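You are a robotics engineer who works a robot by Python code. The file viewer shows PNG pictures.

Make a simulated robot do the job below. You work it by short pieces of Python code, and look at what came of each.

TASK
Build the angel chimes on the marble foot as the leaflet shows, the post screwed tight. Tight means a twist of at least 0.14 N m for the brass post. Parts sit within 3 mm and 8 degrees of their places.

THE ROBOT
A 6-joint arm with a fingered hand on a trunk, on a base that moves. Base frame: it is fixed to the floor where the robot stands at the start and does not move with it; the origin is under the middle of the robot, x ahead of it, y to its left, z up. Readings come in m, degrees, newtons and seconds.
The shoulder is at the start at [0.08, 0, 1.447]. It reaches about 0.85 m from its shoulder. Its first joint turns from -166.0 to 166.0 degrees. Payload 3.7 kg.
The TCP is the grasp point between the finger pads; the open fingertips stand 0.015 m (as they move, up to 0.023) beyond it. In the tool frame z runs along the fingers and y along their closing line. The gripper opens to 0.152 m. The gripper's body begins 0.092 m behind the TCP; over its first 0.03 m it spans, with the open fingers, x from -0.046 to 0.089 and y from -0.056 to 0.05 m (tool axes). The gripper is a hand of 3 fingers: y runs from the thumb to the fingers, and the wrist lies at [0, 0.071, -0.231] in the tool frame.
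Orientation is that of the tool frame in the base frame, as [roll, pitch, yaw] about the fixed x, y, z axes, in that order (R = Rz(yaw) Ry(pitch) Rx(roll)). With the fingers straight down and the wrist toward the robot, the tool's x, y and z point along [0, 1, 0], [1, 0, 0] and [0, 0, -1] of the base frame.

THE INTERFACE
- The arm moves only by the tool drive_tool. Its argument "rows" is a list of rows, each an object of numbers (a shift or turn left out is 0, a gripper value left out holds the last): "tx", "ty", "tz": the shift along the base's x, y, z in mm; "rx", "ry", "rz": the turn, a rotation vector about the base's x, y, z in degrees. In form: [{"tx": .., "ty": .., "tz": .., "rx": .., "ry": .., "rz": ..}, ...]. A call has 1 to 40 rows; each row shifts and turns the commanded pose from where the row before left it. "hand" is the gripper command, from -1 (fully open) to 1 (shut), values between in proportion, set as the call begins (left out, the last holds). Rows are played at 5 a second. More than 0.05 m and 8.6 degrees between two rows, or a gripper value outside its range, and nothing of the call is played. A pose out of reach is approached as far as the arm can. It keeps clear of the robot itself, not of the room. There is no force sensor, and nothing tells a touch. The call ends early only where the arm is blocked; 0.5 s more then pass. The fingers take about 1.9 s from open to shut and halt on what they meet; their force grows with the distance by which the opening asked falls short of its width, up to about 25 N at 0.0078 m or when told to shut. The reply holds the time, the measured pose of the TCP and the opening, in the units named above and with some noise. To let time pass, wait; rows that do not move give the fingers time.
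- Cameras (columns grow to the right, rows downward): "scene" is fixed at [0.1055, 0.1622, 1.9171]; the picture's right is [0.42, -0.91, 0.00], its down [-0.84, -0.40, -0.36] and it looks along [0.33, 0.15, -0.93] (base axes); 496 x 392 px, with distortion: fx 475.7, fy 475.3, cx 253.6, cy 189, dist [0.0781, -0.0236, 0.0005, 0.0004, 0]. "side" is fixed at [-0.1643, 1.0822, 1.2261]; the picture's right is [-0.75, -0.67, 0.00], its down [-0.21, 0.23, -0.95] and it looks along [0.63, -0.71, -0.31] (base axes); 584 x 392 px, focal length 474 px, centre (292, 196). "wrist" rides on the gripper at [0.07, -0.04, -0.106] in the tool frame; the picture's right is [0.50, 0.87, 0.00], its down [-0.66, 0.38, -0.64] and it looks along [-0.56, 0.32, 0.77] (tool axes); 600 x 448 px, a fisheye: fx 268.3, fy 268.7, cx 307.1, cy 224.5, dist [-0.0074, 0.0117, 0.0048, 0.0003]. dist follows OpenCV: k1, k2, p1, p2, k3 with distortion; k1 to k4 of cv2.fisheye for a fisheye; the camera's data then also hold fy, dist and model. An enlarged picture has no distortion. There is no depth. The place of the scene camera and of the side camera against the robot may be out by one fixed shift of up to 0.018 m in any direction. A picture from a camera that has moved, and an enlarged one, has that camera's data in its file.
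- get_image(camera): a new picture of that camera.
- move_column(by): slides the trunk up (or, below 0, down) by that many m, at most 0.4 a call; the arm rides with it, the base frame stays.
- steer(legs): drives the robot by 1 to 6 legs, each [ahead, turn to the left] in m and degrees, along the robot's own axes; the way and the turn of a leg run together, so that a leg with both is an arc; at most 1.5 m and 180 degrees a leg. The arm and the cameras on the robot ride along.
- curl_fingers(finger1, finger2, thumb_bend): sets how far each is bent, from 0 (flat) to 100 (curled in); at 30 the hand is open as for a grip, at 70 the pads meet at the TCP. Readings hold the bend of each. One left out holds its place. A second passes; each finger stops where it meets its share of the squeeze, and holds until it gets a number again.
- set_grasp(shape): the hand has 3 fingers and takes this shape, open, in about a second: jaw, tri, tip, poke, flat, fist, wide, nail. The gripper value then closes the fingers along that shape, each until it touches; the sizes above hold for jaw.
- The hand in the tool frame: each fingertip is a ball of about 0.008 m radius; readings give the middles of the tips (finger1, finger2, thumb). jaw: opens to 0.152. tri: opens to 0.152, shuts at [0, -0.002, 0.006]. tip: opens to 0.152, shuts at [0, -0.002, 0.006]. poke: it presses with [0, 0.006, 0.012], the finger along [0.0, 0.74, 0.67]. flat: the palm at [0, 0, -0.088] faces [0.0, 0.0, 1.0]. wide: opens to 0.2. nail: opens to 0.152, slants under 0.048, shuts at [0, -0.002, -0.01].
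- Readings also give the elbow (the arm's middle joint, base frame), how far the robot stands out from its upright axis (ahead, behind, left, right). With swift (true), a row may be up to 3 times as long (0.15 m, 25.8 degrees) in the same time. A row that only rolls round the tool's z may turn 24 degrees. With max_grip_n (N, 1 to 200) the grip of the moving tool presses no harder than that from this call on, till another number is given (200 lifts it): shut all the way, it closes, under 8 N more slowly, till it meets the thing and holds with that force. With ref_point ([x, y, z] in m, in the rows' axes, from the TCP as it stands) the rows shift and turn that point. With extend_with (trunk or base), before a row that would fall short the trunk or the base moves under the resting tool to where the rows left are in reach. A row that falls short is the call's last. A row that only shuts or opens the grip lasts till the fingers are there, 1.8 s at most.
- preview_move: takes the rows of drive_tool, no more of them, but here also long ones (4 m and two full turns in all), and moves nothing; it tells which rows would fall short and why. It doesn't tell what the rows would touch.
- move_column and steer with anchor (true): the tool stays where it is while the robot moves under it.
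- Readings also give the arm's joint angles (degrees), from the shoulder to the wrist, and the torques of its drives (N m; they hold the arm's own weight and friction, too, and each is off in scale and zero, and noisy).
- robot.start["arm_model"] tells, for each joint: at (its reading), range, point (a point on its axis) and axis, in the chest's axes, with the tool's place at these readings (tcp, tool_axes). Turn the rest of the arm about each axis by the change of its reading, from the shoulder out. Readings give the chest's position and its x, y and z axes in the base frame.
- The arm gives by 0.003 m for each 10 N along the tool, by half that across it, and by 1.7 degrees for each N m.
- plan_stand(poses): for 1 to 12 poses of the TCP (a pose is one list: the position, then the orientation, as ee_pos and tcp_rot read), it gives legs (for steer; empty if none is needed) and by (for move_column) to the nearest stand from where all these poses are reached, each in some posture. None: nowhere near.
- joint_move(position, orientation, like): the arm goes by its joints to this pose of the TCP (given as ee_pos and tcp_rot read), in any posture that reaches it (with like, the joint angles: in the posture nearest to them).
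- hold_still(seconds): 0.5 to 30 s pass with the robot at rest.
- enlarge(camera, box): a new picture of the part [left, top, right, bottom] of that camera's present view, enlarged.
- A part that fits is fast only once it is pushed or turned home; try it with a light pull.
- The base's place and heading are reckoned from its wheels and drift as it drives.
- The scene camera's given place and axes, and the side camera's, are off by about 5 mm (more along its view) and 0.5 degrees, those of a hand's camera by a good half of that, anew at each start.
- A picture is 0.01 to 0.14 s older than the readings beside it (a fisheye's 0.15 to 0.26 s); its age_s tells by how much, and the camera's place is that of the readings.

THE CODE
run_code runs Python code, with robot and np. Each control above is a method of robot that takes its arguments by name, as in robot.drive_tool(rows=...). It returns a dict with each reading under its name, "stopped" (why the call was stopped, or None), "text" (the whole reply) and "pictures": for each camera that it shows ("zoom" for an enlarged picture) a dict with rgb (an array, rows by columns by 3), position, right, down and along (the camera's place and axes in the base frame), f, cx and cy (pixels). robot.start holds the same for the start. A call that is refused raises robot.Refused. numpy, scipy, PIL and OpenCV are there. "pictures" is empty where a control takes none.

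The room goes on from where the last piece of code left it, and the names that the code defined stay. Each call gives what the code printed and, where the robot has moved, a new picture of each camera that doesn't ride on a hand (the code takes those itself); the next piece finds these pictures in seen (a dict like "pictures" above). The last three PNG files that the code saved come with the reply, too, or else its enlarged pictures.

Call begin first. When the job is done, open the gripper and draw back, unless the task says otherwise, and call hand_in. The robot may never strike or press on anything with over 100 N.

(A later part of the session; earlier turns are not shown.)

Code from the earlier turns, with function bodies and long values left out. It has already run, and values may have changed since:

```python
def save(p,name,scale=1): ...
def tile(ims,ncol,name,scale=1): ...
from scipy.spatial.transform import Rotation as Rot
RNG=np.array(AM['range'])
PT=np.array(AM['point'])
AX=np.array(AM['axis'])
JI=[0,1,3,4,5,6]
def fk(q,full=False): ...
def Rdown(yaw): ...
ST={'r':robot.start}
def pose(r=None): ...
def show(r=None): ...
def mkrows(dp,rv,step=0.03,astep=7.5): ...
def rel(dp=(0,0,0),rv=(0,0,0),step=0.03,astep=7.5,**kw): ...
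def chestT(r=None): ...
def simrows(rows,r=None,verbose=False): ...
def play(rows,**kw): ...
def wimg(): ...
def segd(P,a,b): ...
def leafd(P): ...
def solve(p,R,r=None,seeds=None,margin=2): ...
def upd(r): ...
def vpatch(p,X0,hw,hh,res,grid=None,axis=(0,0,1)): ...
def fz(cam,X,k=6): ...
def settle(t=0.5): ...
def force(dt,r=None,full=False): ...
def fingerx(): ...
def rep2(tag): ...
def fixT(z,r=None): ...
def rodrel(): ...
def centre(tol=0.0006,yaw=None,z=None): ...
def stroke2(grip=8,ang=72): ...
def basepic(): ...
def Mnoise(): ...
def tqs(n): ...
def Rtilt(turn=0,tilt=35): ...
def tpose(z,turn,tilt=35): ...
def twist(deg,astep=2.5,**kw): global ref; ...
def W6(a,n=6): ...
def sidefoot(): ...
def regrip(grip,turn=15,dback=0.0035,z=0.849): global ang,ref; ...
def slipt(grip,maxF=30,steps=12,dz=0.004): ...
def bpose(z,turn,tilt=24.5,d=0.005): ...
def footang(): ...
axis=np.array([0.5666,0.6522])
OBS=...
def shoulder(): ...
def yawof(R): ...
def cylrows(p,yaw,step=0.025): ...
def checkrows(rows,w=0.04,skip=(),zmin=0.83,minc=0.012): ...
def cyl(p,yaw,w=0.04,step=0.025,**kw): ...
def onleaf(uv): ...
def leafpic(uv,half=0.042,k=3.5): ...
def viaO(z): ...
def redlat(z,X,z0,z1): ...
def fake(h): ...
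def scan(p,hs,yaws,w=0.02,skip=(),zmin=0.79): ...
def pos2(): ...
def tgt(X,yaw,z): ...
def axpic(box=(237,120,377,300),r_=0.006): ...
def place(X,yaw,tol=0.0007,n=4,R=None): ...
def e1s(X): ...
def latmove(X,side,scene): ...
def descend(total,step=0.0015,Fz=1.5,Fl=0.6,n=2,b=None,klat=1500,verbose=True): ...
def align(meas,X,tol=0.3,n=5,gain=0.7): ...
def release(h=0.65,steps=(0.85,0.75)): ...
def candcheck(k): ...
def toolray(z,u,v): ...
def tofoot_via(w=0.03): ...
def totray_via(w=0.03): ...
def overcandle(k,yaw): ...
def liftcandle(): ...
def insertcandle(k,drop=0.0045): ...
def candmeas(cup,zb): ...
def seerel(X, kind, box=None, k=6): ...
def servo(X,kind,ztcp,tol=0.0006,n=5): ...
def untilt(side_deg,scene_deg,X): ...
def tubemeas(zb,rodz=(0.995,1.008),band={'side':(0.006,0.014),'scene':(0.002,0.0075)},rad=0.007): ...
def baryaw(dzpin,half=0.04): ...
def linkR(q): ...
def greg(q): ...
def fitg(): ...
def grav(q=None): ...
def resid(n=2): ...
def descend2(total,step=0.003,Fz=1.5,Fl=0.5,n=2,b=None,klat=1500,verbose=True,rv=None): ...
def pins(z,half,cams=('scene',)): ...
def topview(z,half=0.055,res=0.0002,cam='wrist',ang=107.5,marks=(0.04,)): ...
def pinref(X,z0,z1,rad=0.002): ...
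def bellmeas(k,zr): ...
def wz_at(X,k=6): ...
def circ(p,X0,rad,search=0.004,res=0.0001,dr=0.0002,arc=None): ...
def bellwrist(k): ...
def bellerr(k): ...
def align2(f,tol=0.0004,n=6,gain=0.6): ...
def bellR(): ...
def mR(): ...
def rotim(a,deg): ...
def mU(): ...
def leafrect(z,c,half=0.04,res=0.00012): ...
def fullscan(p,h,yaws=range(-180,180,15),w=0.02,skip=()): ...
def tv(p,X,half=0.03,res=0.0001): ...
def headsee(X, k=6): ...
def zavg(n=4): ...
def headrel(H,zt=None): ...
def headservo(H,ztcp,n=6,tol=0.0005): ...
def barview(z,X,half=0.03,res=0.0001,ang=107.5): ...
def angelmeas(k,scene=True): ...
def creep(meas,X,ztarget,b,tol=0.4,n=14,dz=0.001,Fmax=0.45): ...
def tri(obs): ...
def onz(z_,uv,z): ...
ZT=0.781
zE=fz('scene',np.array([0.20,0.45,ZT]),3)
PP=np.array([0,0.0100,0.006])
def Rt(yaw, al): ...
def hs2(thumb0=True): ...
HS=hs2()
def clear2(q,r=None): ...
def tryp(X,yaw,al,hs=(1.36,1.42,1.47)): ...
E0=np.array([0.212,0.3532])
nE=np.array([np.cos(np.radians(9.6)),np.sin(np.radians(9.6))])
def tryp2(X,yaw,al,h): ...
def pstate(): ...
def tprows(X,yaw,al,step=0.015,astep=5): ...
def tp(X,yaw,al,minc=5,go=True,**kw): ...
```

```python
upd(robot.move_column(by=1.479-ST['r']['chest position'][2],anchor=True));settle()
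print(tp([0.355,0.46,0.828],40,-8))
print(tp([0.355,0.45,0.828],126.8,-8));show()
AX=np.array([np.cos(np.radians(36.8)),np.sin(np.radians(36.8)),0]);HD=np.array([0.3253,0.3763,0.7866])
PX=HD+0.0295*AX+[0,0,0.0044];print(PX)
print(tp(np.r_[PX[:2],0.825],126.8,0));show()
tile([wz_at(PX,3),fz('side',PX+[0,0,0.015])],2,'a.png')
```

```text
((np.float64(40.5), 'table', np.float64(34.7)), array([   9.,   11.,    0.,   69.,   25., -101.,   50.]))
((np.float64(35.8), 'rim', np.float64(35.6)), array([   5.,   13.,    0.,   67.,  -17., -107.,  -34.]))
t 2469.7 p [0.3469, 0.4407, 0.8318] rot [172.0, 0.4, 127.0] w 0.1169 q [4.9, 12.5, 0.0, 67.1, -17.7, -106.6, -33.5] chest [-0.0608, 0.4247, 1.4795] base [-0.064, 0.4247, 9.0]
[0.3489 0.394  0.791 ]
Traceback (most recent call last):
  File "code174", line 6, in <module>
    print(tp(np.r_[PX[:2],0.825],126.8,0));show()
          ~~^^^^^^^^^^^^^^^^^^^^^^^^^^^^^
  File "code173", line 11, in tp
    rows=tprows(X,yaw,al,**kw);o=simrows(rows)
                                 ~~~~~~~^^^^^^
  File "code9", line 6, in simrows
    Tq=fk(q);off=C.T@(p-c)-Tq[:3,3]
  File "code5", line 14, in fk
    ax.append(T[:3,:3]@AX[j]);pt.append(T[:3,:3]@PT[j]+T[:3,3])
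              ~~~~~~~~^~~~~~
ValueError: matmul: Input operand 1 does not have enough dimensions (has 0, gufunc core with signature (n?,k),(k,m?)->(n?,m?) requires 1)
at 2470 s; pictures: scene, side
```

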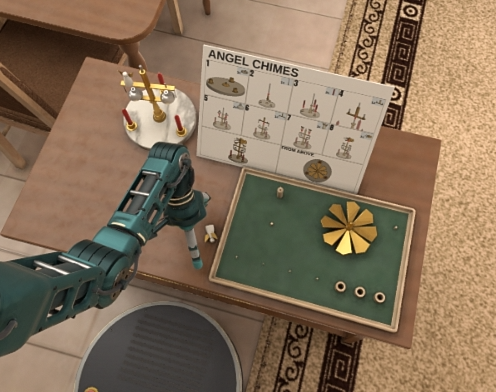

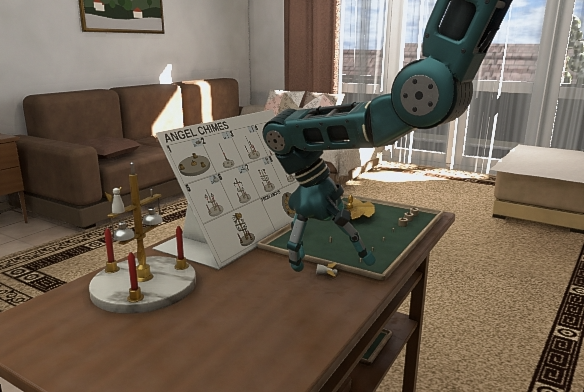

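```python
ADIR=AX.copy(); am=robot.start['arm_model']; print(am); print(PT)
```

```text
{'at': [14.69, 48.87, 0.0, 26.83, -10.3, -114.4, -15.65], 'range': [[-164.0, 164.0], [-66.0, 124.0], [0.0, 0.0], [2.0, 147.0], [-164.0, 164.0], [-115.0, 55.0], [-172.0, 172.0]], 'point': [[0.0799, 0.0, 0.0936], [0.0799, 0.0, -0.0046], [0.1545, -0.0196, -0.072], [0.3509, -0.0711, -0.2027], [0.4211, -0.0894, -0.2574], [0.5879, -0.1332, -0.3013], [0.5429, -0.1332, -0.3549]], 'axis': [[0.0, 0.0, -1.0], [-0.2536, -0.9673, 0.0], [0.0, 0.0, 0.0], [-0.2536, -0.9673, 0.0], [0.9374, -0.2457, -0.2469], [-0.2068, -0.9629, 0.1733], [-0.6425, 0.0001, -0.7663]], 'slides': [False, False, False, False, False, False, False], 'tcp': [0.5172, -0.1332, -0.5319], 'tool_axes': [[0.0001, 1.0, 0.0], [1.0, -0.0001, 0.0004], [0.0004, 0.0, -1.0]]}
[[ 0.0799  0.      0.0936]
 [ 0.0799  0.     -0.0046]
 [ 0.1545 -0.0196 -0.072 ]
 [ 0.3509 -0.0711 -0.2027]
 [ 0.4211 -0.0894 -0.2574]
 [ 0.5879 -0.1332 -0.3013]
 [ 0.5429 -0.1332 -0.3549]]
at 2470 s; pictures: none, as the robot has not moved
```

```python
AX=np.array(am['axis'],float);AX=AX/np.maximum(np.linalg.norm(AX,axis=1,keepdims=True),1e-9)
c,C=chestT(None);T=fk(np.array(ST['r']['joint angles']));print(c+C@T[:3,3],pose()[0],resid(2).round(2))
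print(tp(np.r_[PX[:2],0.825],126.8,0));show()
tile([wz_at(PX,3),fz('side',PX+[0,0,0.015])],2,'a.png')
zw=wz_at(PX,5);save(barview(zw,PX,half=0.04,res=0.0001,ang=126.8),'t.png')
```

```text
[0.3462 0.44   0.8295] [0.3469 0.4407 0.8318] [ 0.03 -0.1  -2.16 -0.18 -0.02 -0.06  0.  ]
((np.float64(24.4), 'rim', np.float64(32.2)), array([  10.,   17.,    0.,   58.,  -24., -107.,  -39.]))
t 2472.7 p [0.3394, 0.3883, 0.8341] rot [-179.7, -0.3, 127.1] w 0.1169 q [10.4, 17.4, 0.0, 58.0, -24.5, -107.6, -38.9] chest [-0.0608, 0.4246, 1.4795] base [-0.064, 0.4247, 9.0]
at 2473 s; pictures: scene, side, a.png, t.png
```

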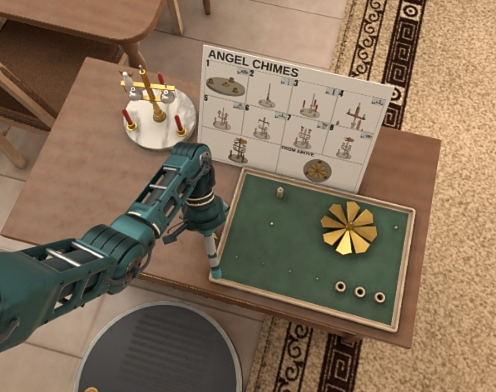

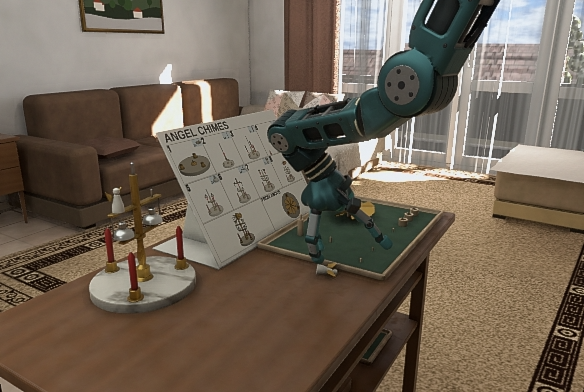

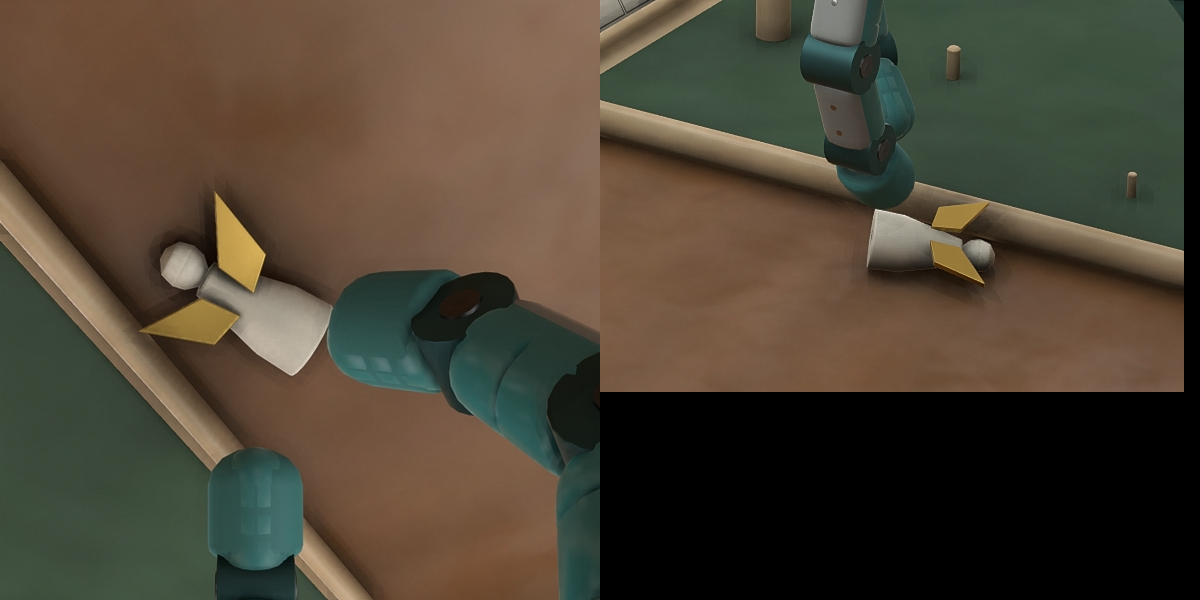

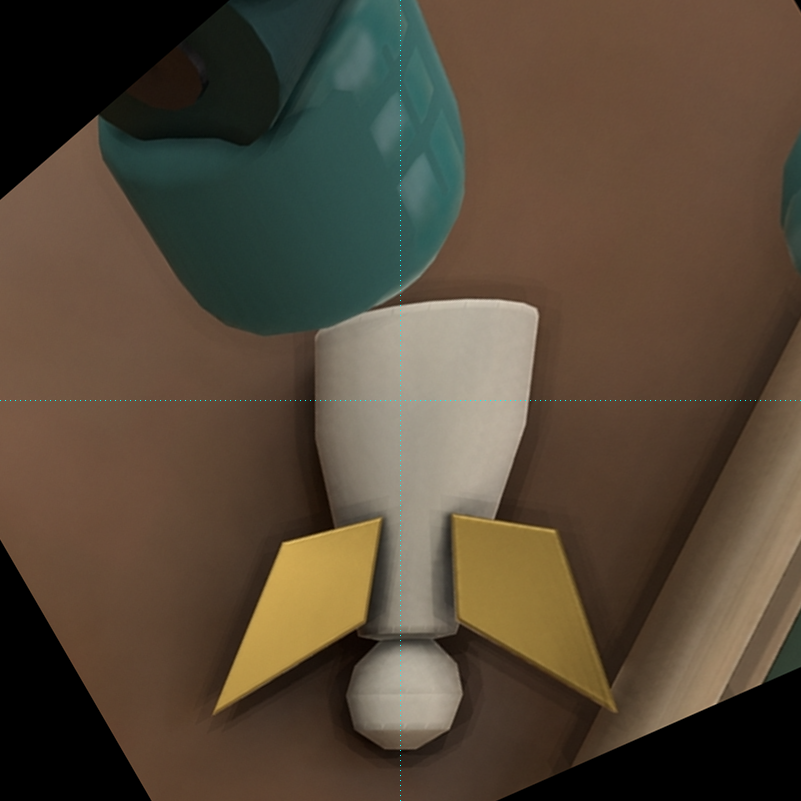

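```python
def skirtview(ang,z=0.791,k=5,half=0.04):
    X,_,_=pstate();X=np.r_[X[:2],z];zw=wz_at(X,k);return barview(zw,X,half=half,res=0.0001,ang=ang)
upd(robot.curl_fingers(finger1=59.5,finger2=62,thumb_bend=0));print(settle(1.0)['fingertips'])
RT=np.array([np.cos(np.radians(-53.2)),np.sin(np.radians(-53.2)),0])
PXw=PX+0.0024*RT
print(tp(np.r_[PXw[:2],0.808],126.8,0,step=0.006));print(pstate())
Xv=np.r_[PX[:2],0.80]
tile([skirtview(126.8),vpatch(fz('side',Xv),Xv,0.04,0.04,0.0001,0.005)[0]],2,'a.png')
```

```text
[[0.0249, 0.015, 0.0062], [-0.0202, 0.0116, 0.007], [0.0001, -0.1228, -0.0199]]
((np.float64(8.1), 'rim', np.float64(13.2)), array([  11.,   20.,    0.,   49.,  -24., -101.,  -36.]))
(array([0.35  , 0.3925, 0.8063]), np.float64(127.00000000000001), np.float64(-0.09999756306806594))
at 2477 s; pictures: scene, side, a.png
```

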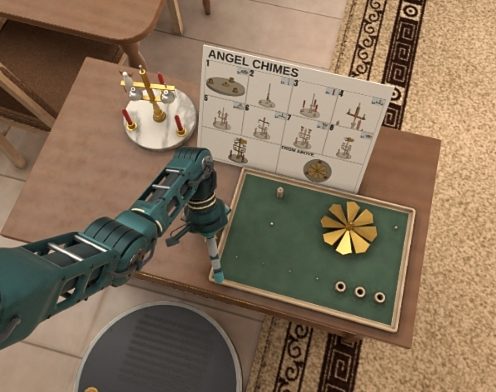

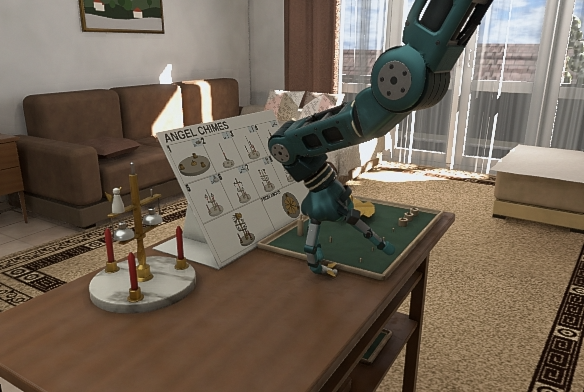

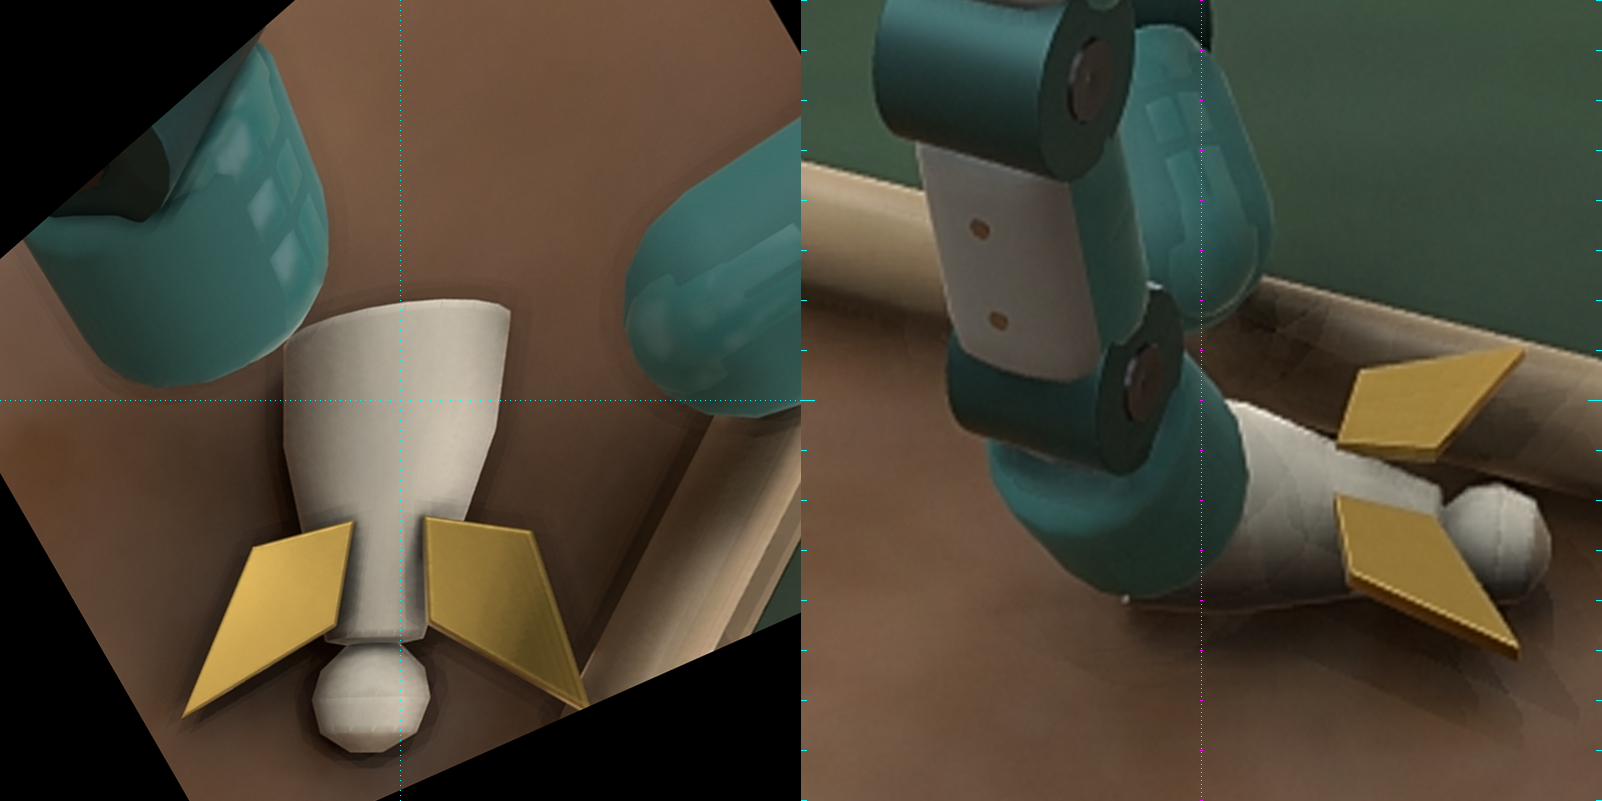

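```python
rel(list(-0.0006*RT[:2])+[-0.005],step=0.003);settle(0.7)
F,b=descend2(0.012,step=0.0015,Fz=0.5,Fl=0.5)
print(pstate())
tile([skirtview(126.8),vpatch(fz('side',Xv),Xv,0.04,0.04,0.0001,0.005)[0]],2,'a.png')
```

```text
1.5 z 0.8054 [ 0.06  0.03 -0.09]
  3.0 z 0.8037 [ 0.05  0.06 -0.01]
  4.5 z 0.8047 [0.05 0.04 0.03]
  6.0 z 0.8021 [ 0.08  0.06 -0.01]
  7.5 z 0.8005 [ 0.09  0.04 -0.13]
  9.0 z 0.7978 [0.07 0.04 0.2 ]
  10.5 z 0.7967 [0.04 0.01 0.06]
  12.0 z 0.7955 [-0.4   0.11  2.76]
(array([0.3492, 0.3933, 0.7895]), np.float64(126.8), np.float64(-0.19999725843834512))
at 2497 s; pictures: scene, side, a.png
```

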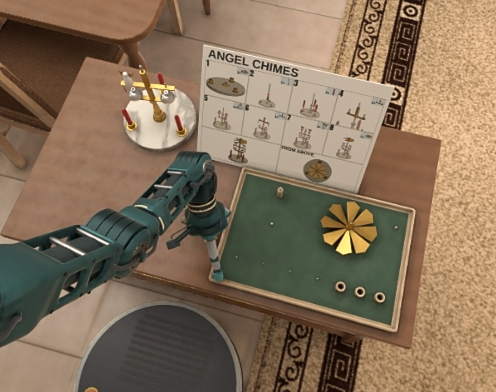

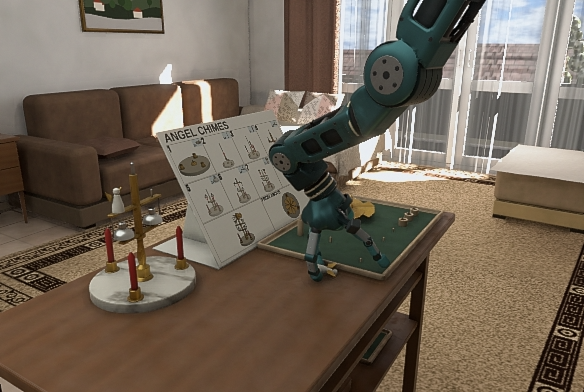

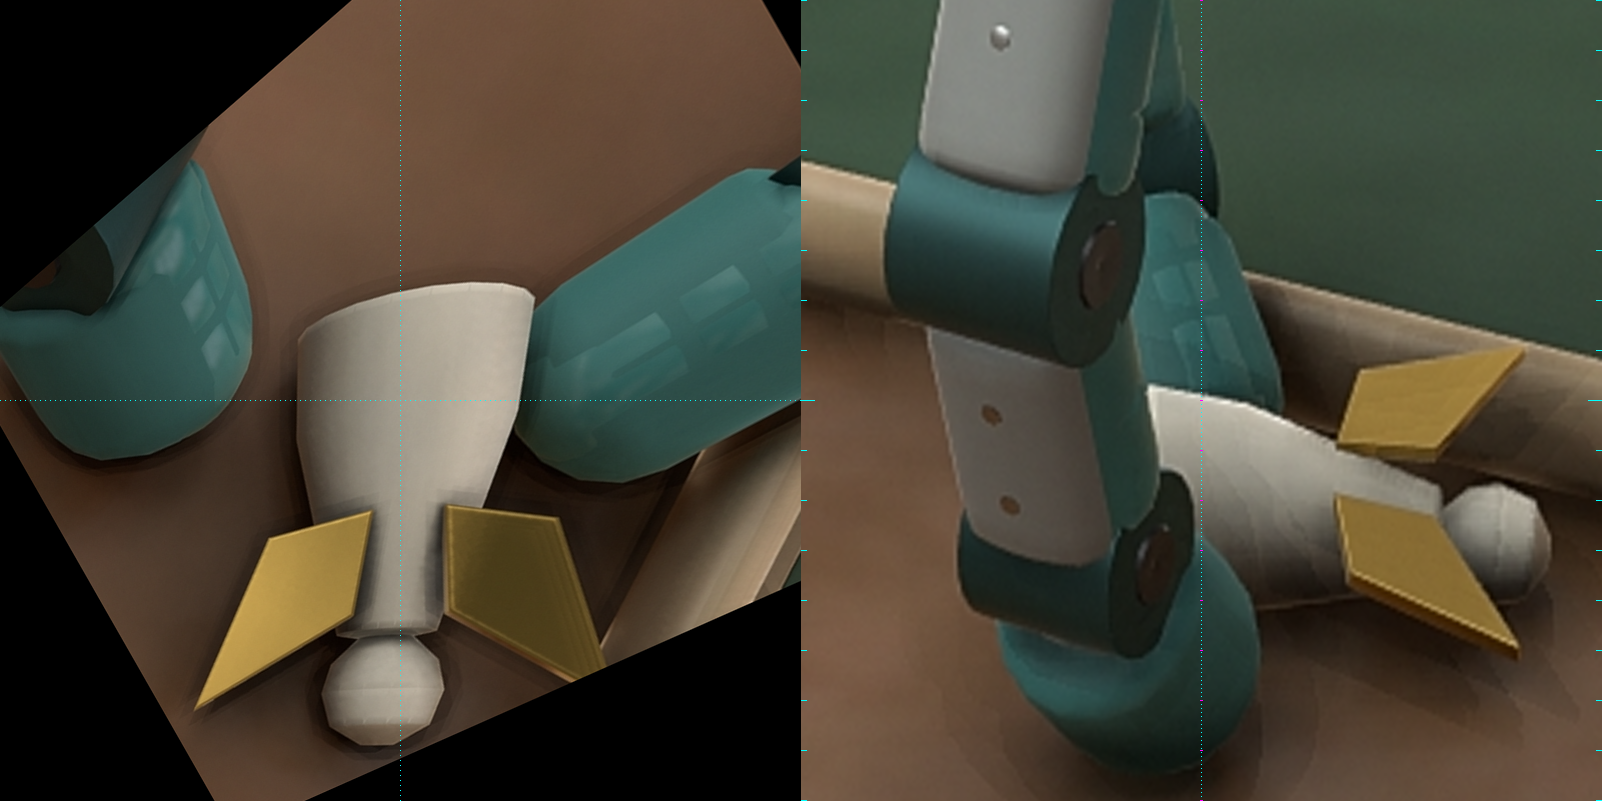

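```python
def unload(b,thr=0.4,n=6,s=0.0005):
    for i in range(n):
        F=force(resid(2)-b);print('  F',F.round(2),'z %.4f'%pstate()[0][2])
        if F[2]<thr:break
        rel([0,0,s]);settle(0.5)
unload(b)
upd(robot.curl_fingers(finger1=72,finger2=72));r=settle(1.5);print(r['bend'],r['fingertips'],force(resid(2)-b))
r=settle(1.0);print(r['bend'],r['fingertips'])
i1=skirtview(126.8)
rel([0,0,0.008],step=0.002);r=settle(1.0);print(r['bend'],r['fingertips'],pstate())
tile([i1,vpatch(fz('side',Xv),Xv,0.04,0.04,0.0001,0.005)[0]],2,'a.png')
save(skirtview(126.8,z=pstate()[0][2]),'t.png')
```

```text
F [-0.33  0.08  2.98] z 0.7895
  F [0.19 0.16 0.69] z 0.7889
  F [ 0.07  0.03 -0.06] z 0.7923
[63.0, 66.0, 31.0] [[0.0188, 0.0108, 0.0066], [-0.0138, 0.0084, 0.0071], [-0.0002, -0.1131, -0.0112]] [ 0.2517 -0.1108  0.2543]
[63.0, 66.0, 31.0] [[0.0188, 0.0108, 0.0066], [-0.0138, 0.0084, 0.0071], [-0.0002, -0.1131, -0.0112]]
[63.0, 66.0, 31.0] [[0.0188, 0.0108, 0.0066], [-0.0138, 0.0084, 0.0071], [-0.0002, -0.1131, -0.0112]] (array([0.3505, 0.3926, 0.7978]), np.float64(126.8), np.float64(-0.19999878152660377))
at 2509 s; pictures: scene, side, a.png, t.png
```

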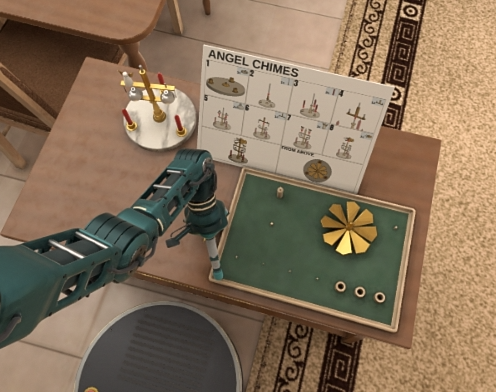

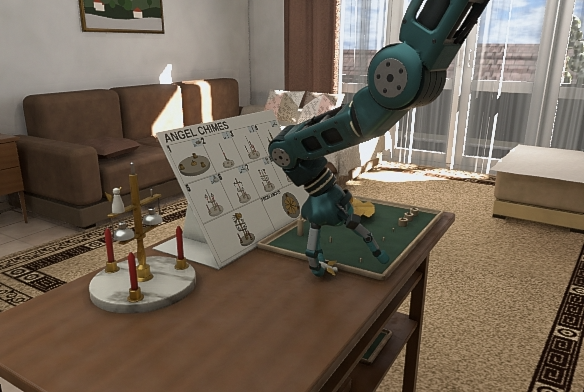

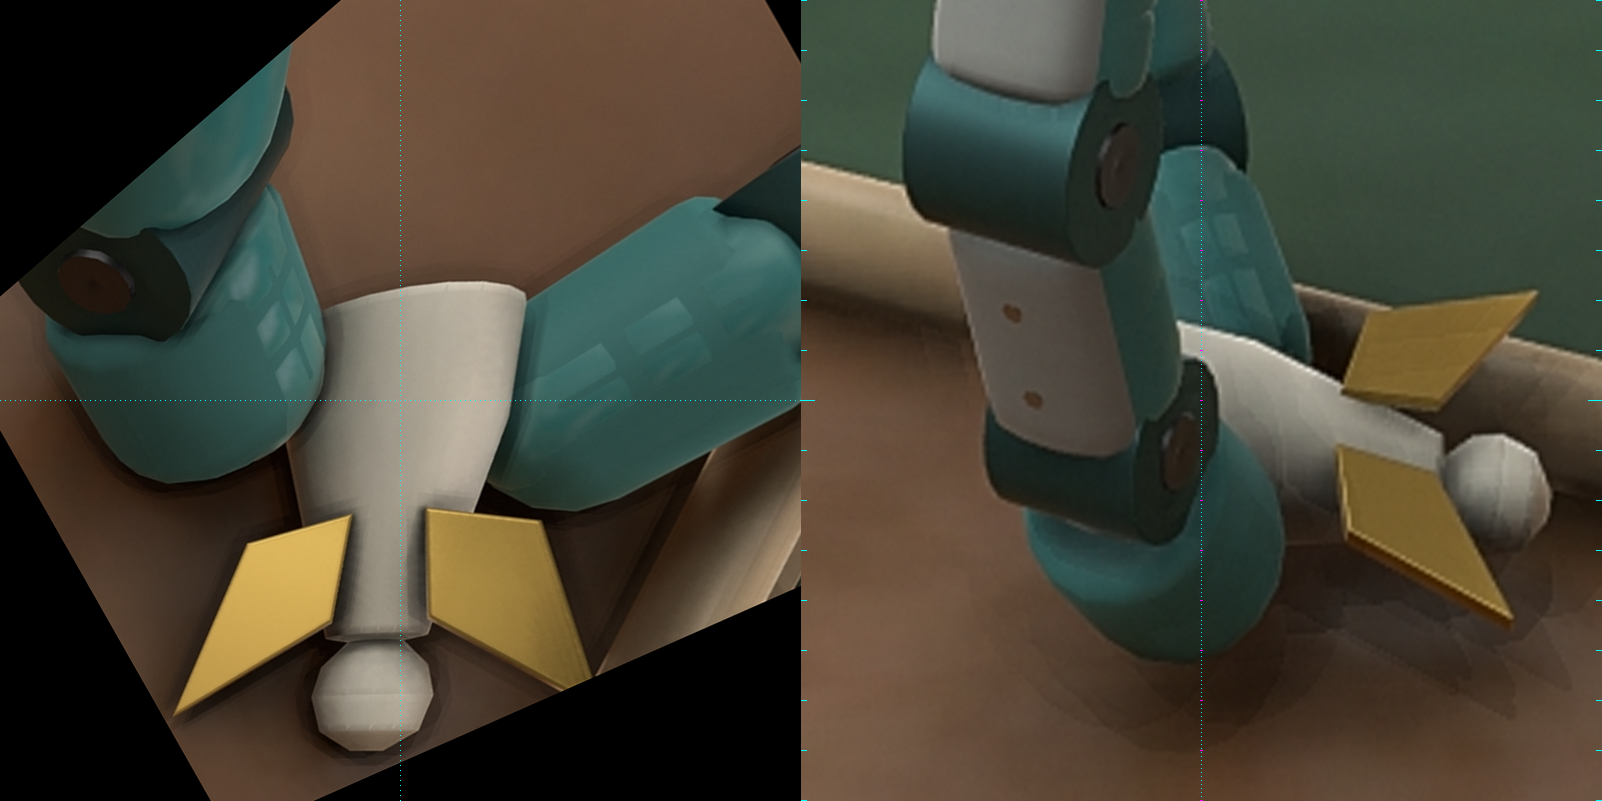

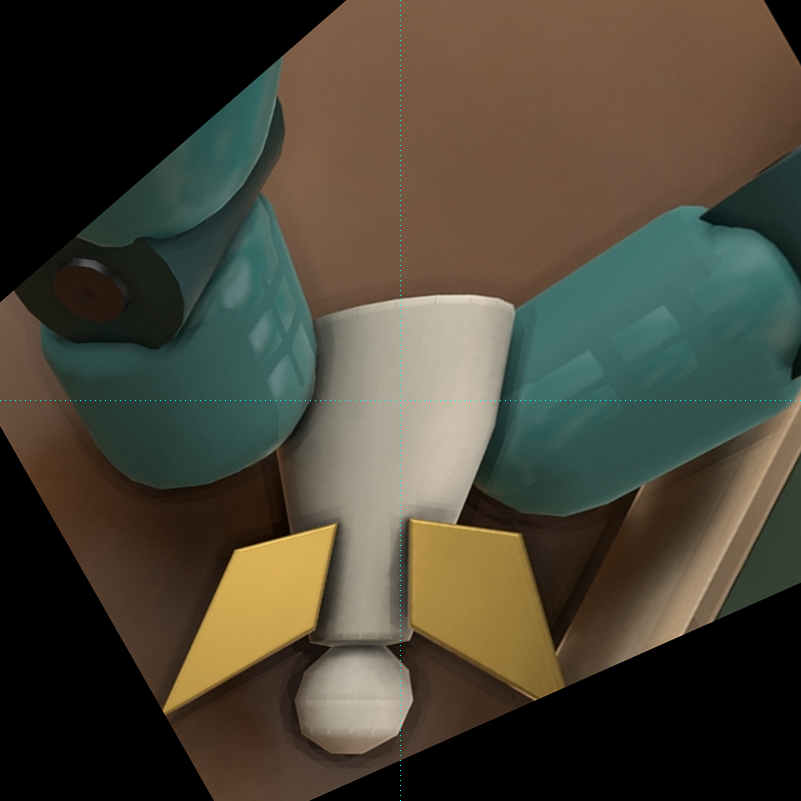

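```python
ES=np.array([0.235,0.67]);print('edge dist',(ES-E0)@nE)
for al in(0,-45):tryp(np.r_[ES,0.795],100,al,hs=(1.45,1.479))
def held(lo=0.028):
    t=np.array(ST['r']['fingertips']);w=t[0,0]-t[1,0];print('   pinch gap %.1f'%(w*1000),pstate()[0].round(4));assert w>lo,'lost'
print(tp([0.352,0.44,0.801],126.8,0,minc=2,step=0.006));held()
print(tp([0.365,0.52,0.801],124,0,step=0.008));held()
print(tp([0.345,0.60,0.801],100,0,step=0.008,astep=3));held()
print(tp(np.r_[ES,0.80],100,0,step=0.008));held();show()
Xv=np.r_[ES,0.80]
tile([skirtview(100,z=pstate()[0][2]),vpatch(fz('side',Xv),Xv,0.04,0.04,0.0001,0.005)[0]],2,'a.png')
```

```text
edge dist 0.07551024781228281
[0.235 0.67  0.795] 100 0
   h 1.45 [ -32   15    0   61   21 -110   32] (np.float64(25.5), 'table', np.float64(0.6))
   h 1.48 [ -32   18    0   49   20 -102   29] (np.float64(25.5), 'table', np.float64(0.6))
[0.235 0.67  0.795] 100 -45
   h 1.45 [-57  -8   0  83  -4 -72  57] (np.float64(21.6), 'table', np.float64(1.3))
   h 1.48 [-57  -6   0  74  -5 -65  58] (np.float64(21.6), 'table', np.float64(1.3))
((np.float64(7.6), 'rim', np.float64(3.1)), array([   4.,   22.,    0.,   45.,  -20., -102.,  -29.]))
   pinch gap 32.6 [0.3507 0.4391 0.8006]
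((np.float64(27.0), 'rim', np.float64(5.3)), array([ -7.,  33.,   0.,  24., -11., -95., -15.]))
   pinch gap 32.6 [0.3659 0.5187 0.8024]
Traceback (most recent call last):
  File "code180", line 7, in <module>
    print(tp([0.345,0.60,0.801],100,0,step=0.008,astep=3));held()
          ~~^^^^^^^^^^^^^^^^^^^^^^^^^^^^^^^^^^^^^^^^^^^^^
  File "code173", line 13, in tp
    if bad:raise Exception('IK fails at rows %s of %d: %s'%(bad,len(rows),o[bad[0]][1].round(0)))
           ^^^^^^^^^^^^^^^^^^^^^^^^^^^^^^^^^^^^^^^^^^^^^^^^^^^^^^^^^^^^^^^^^^^^^^^^^^^^^^^^^^^^^^
Exception: IK fails at rows [4, 5, 6, 7, 8, 9, 10] of 11: [-11.  37.   0.  14.  -2. -92.  -2.]
at 2515 s; pictures: scene, side
```

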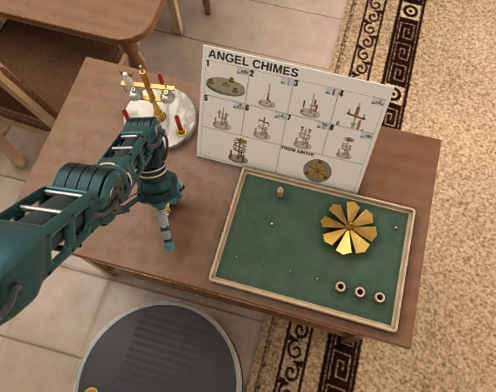

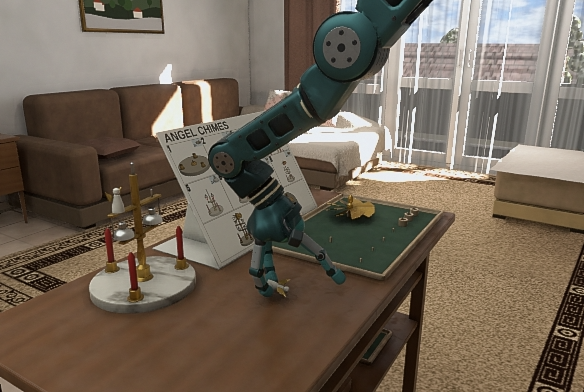

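```python
print(tp([0.325,0.585,0.801],105,0,step=0.008,astep=3));held()
print(tp(np.r_[ES,0.80],100,0,step=0.008));held();show()
Xv=np.r_[ES,0.80]
tile([skirtview(100,z=pstate()[0][2]),vpatch(fz('side',Xv),Xv,0.04,0.04,0.0001,0.005)[0]],2,'a.png')
```

```text
((np.float64(30.1), 'table', np.float64(5.2)), array([ -15.,   26.,    0.,   37.,    6., -103.,    8.]))
   pinch gap 32.6 [0.3244 0.5862 0.7991]
((np.float64(28.8), 'table', np.float64(4.1)), array([ -32.,   18.,    0.,   51.,   20., -104.,   30.]))
   pinch gap 32.6 [0.2363 0.6699 0.8011]
t 2522.6 p [0.2264, 0.6682, 0.8071] rot [179.9, -0.1, 99.9] w 0.1113 q [-32.0, 17.4, 0.0, 52.1, 20.1, -104.1, 30.1] chest [-0.061, 0.4257, 1.4777] base [-0.064, 0.4247, 9.0]
at 2523 s; pictures: scene, side, a.png
```

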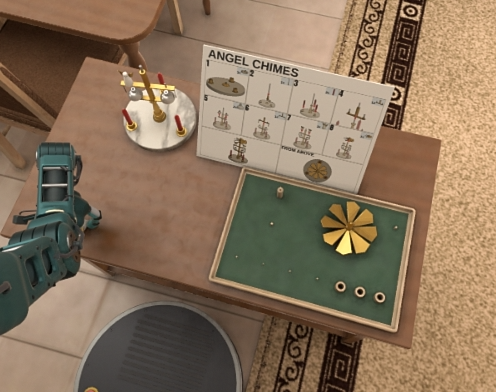

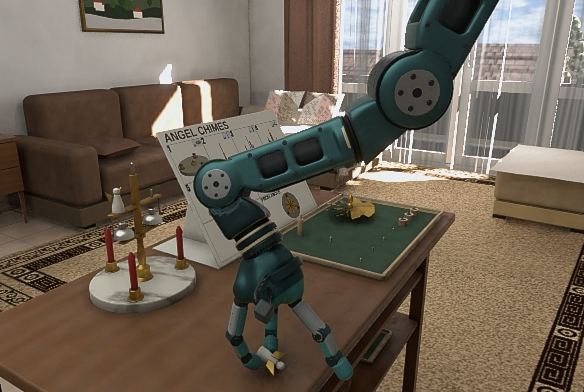

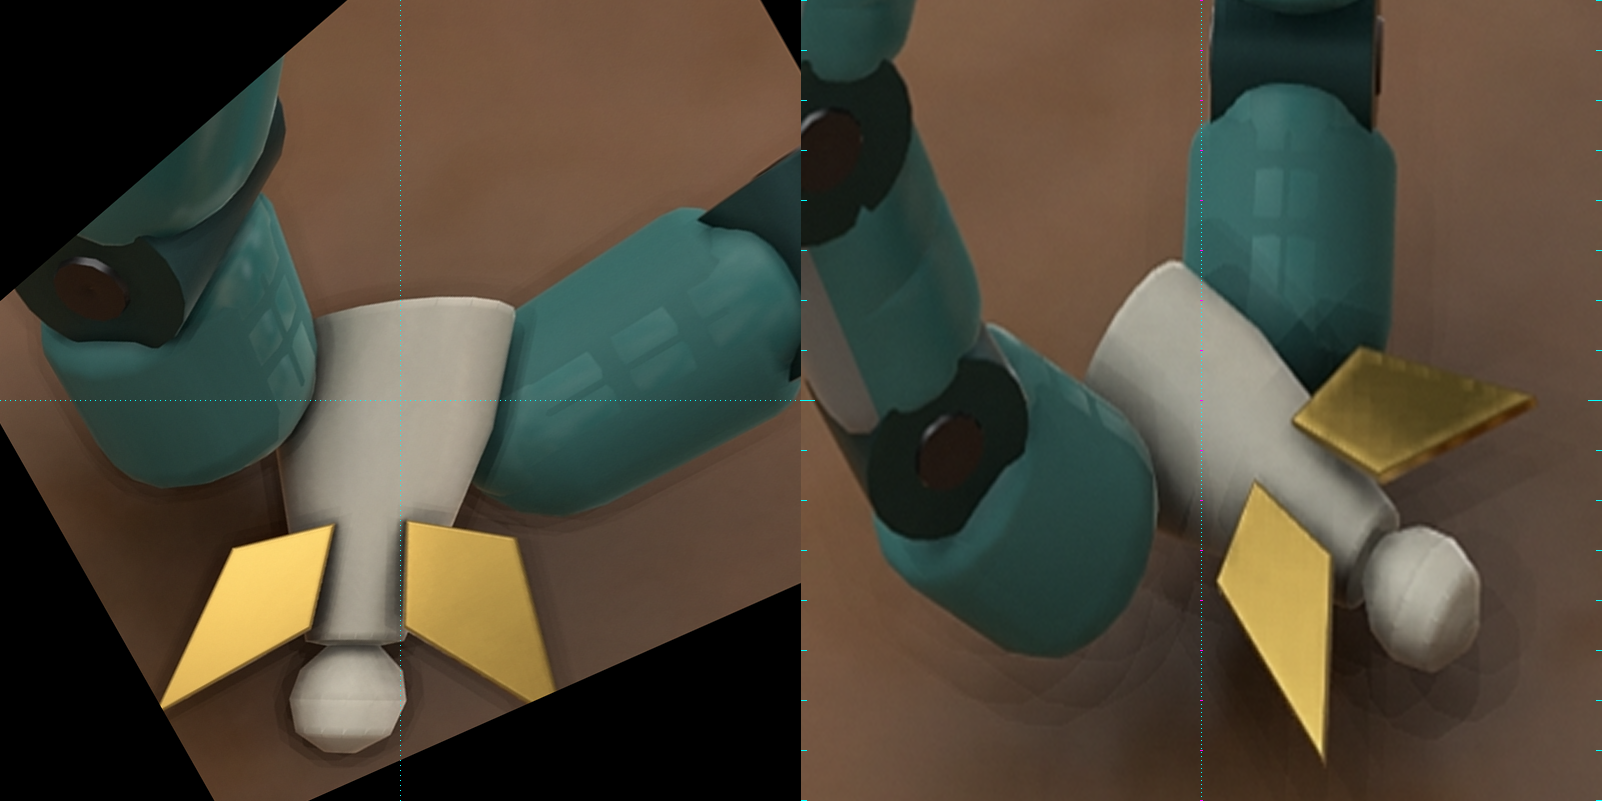

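```python
rel([0,0,-0.004],step=0.002);settle()
F,b=descend2(0.009,step=0.001,Fz=0.3,Fl=1.0);print(pstate())
upd(robot.curl_fingers(finger1=59.5,finger2=59.5,thumb_bend=0));r=settle(1.5);print(r['bend'],r['fingertips'])
X0_,_,_=pstate();i1=skirtview(100,z=0.791)
print(tp(np.r_[X0_[:2],0.815],100,0,step=0.006));print(ST['r']['fingertips'])
print(tp(np.r_[X0_[:2],0.815],100,-45,astep=4));show()
tile([i1,skirtview(100,z=0.791)],2,'a.png')
```

```text
1.0 z 0.8022 [ 0.01 -0.04  0.03]
  2.0 z 0.8022 [-0.01 -0.03  0.  ]
  3.0 z 0.8004 [-0.04 -0.02 -0.04]
  4.0 z 0.8009 [-0.03 -0.02  0.  ]
  5.0 z 0.7996 [-0.01 -0.02 -0.04]
  6.0 z 0.7986 [ 0.01 -0.    0.11]
  7.0 z 0.7986 [-0.02 -0.07  0.07]
  8.0 z 0.7958 [-0.09 -0.79  2.46]
(array([0.235 , 0.6718, 0.7898]), np.float64(99.89999999999999), np.float64(-0.19999969538141488))
[60.0, 60.0, 2.0] [[0.0246, 0.0142, 0.0063], [-0.0246, 0.014, 0.0066], [-0.0005, -0.1244, -0.0219]]
((np.float64(25.4), 'table', np.float64(0.5)), array([ -32.,   16.,    0.,   57.,   21., -108.,   31.]))
[[0.0247, 0.0147, 0.0066], [-0.0253, 0.0151, 0.0059], [-0.0004, -0.1204, -0.0191]]
((np.float64(22.8), 'table', np.float64(19.9)), array([-57.,  -7.,   0.,  80.,  -4., -70.,  57.]))
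t 2549.8 p [0.2251, 0.67, 0.8129] rot [135.3, 0.2, 100.0] w 0.116 q [-56.4, -7.0, 0.0, 80.5, -4.3, -71.1, 57.0] chest [-0.061, 0.4257, 1.4777] base [-0.064, 0.4247, 9.0]
at 2550 s; pictures: scene, side, a.png
```

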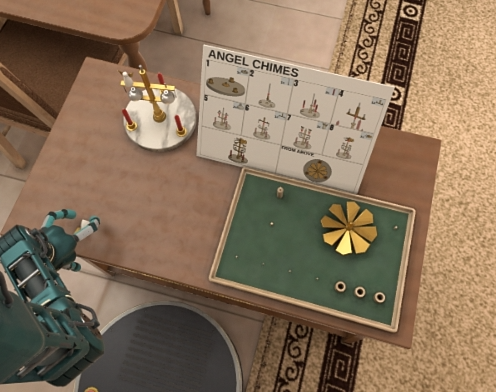

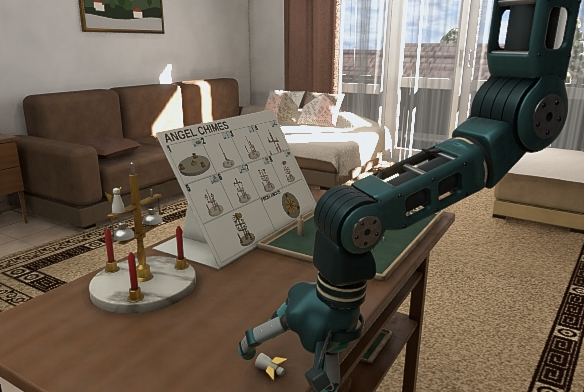

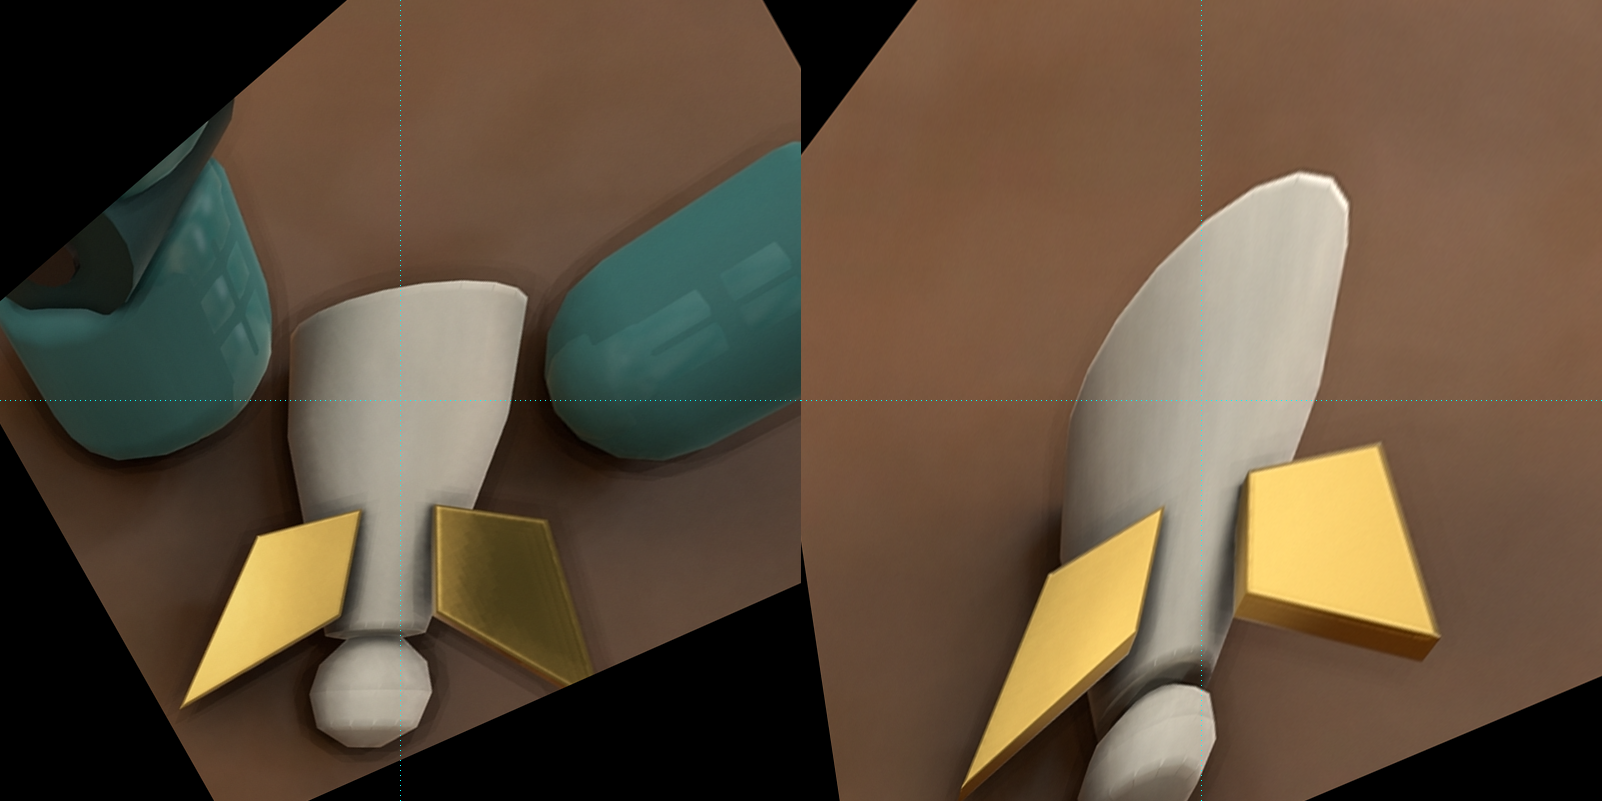

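```python
X1,_,_=pstate();print(X1)
hd=-np.array([np.cos(np.radians(10)),np.sin(np.radians(10))])
T1=X0_[:2]+0.001*hd
print(tp(np.r_[T1,0.799],100,-45,step=0.005));print(pstate())
F,b=descend2(0.004,step=0.002,Fz=0.5,Fl=1.0);print(pstate())
Xv=np.r_[T1,0.80]
tile([skirtview(100,z=0.791),vpatch(fz('side',Xv),Xv,0.04,0.04,0.0001,0.005)[0]],2,'a.png');save(wimg(),'w.png')
```

```text
[0.2363 0.672  0.8157]
((np.float64(21.7), 'table', np.float64(17.4)), array([-57.,  -6.,   0.,  75.,  -5., -67.,  58.]))
(array([0.2353, 0.6726, 0.7991]), np.float64(100.0), np.float64(-44.69965457193289))
  2.0 z 0.7950 [-0.03 -0.03  0.03]
  4.0 z 0.7905 [ 0.04 -0.   -0.08]
(array([0.2351, 0.6717, 0.7933]), np.float64(100.0), np.float64(-44.69965457193289))
at 2558 s; pictures: scene, side, a.png, w.png
```

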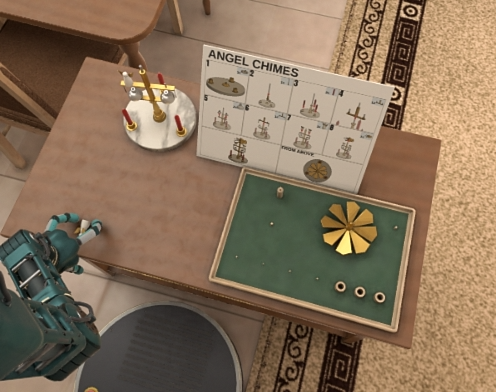

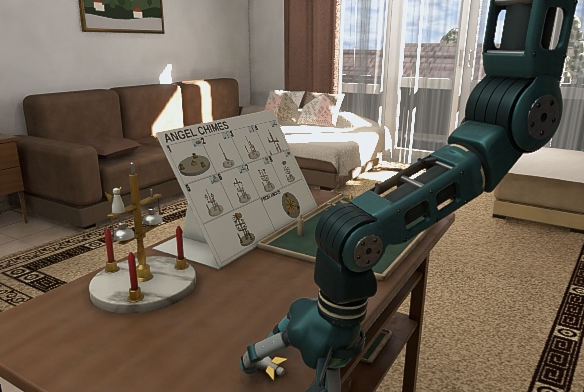

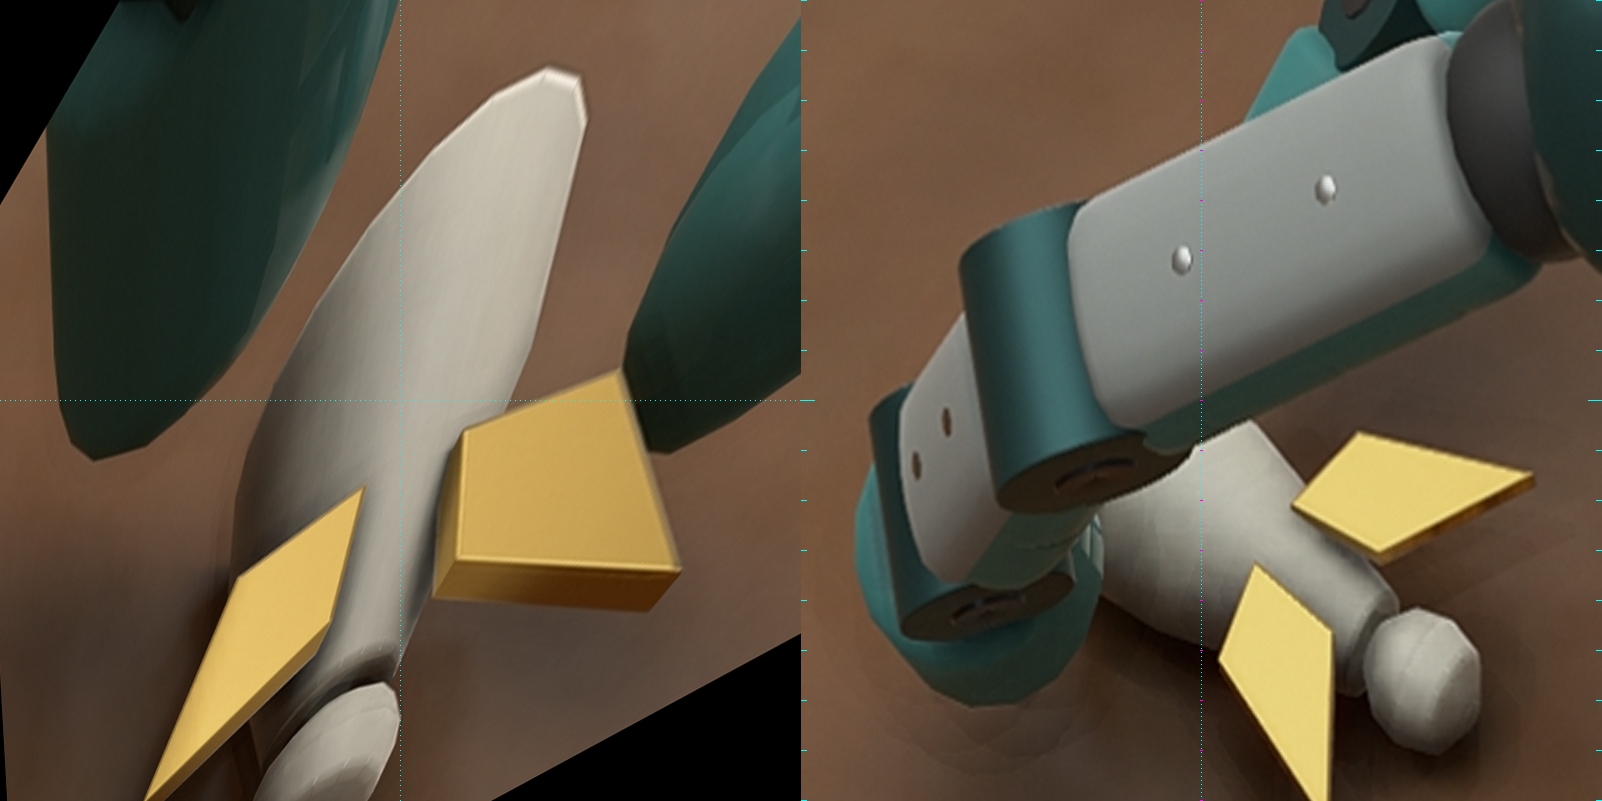

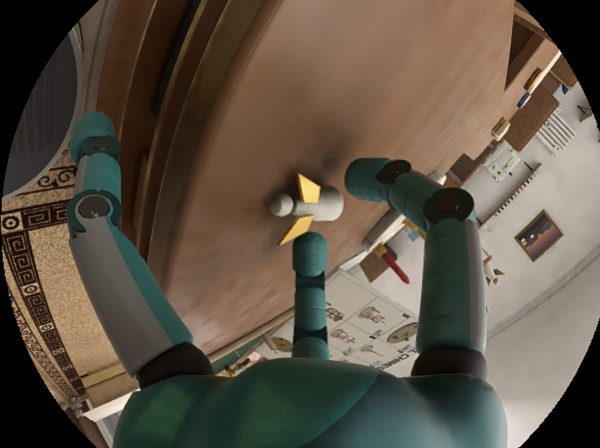

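```python
upd(robot.curl_fingers(finger1=61.5,finger2=61.5,thumb_bend=0));r=settle(1.0);print(r['bend'],r['fingertips'])
F,b=descend2(0.008,step=0.0008,Fz=0.4,Fl=1.0,b=b)
zt=np.mean([pstate()[0][2] for _ in range(4) if settle(0.5)]);print('touch',zt,F)
tile([skirtview(100,z=0.791),vpatch(fz('side',Xv),Xv,0.04,0.04,0.0001,0.005)[0]],2,'a.png')
```

```text
[61.0, 61.0, 31.0] [[0.022, 0.013, 0.0061], [-0.0218, 0.013, 0.0059], [-0.0001, -0.1114, -0.0107]]
  0.8 z 0.7921 [ 0.2   0.1  -0.27]
  1.6 z 0.7911 [-0.08 -0.04  0.21]
  2.4 z 0.7877 [-0.09  0.01  0.24]
  3.2 z 0.7893 [-0.14 -0.05  0.34]
  4.0 z 0.7894 [-0.14 -0.08  0.23]
  4.8 z 0.7872 [0.07 0.01 0.  ]
  5.6 z 0.7860 [-0.12  0.01  0.27]
  6.4 z 0.7860 [ 0.05  0.04 -0.08]
  7.2 z 0.7860 [-0.01 -0.05  2.56]
touch 0.7885284271247461 [-0.0115 -0.0498  2.5595]
at 2579 s; pictures: scene, side, a.png
```

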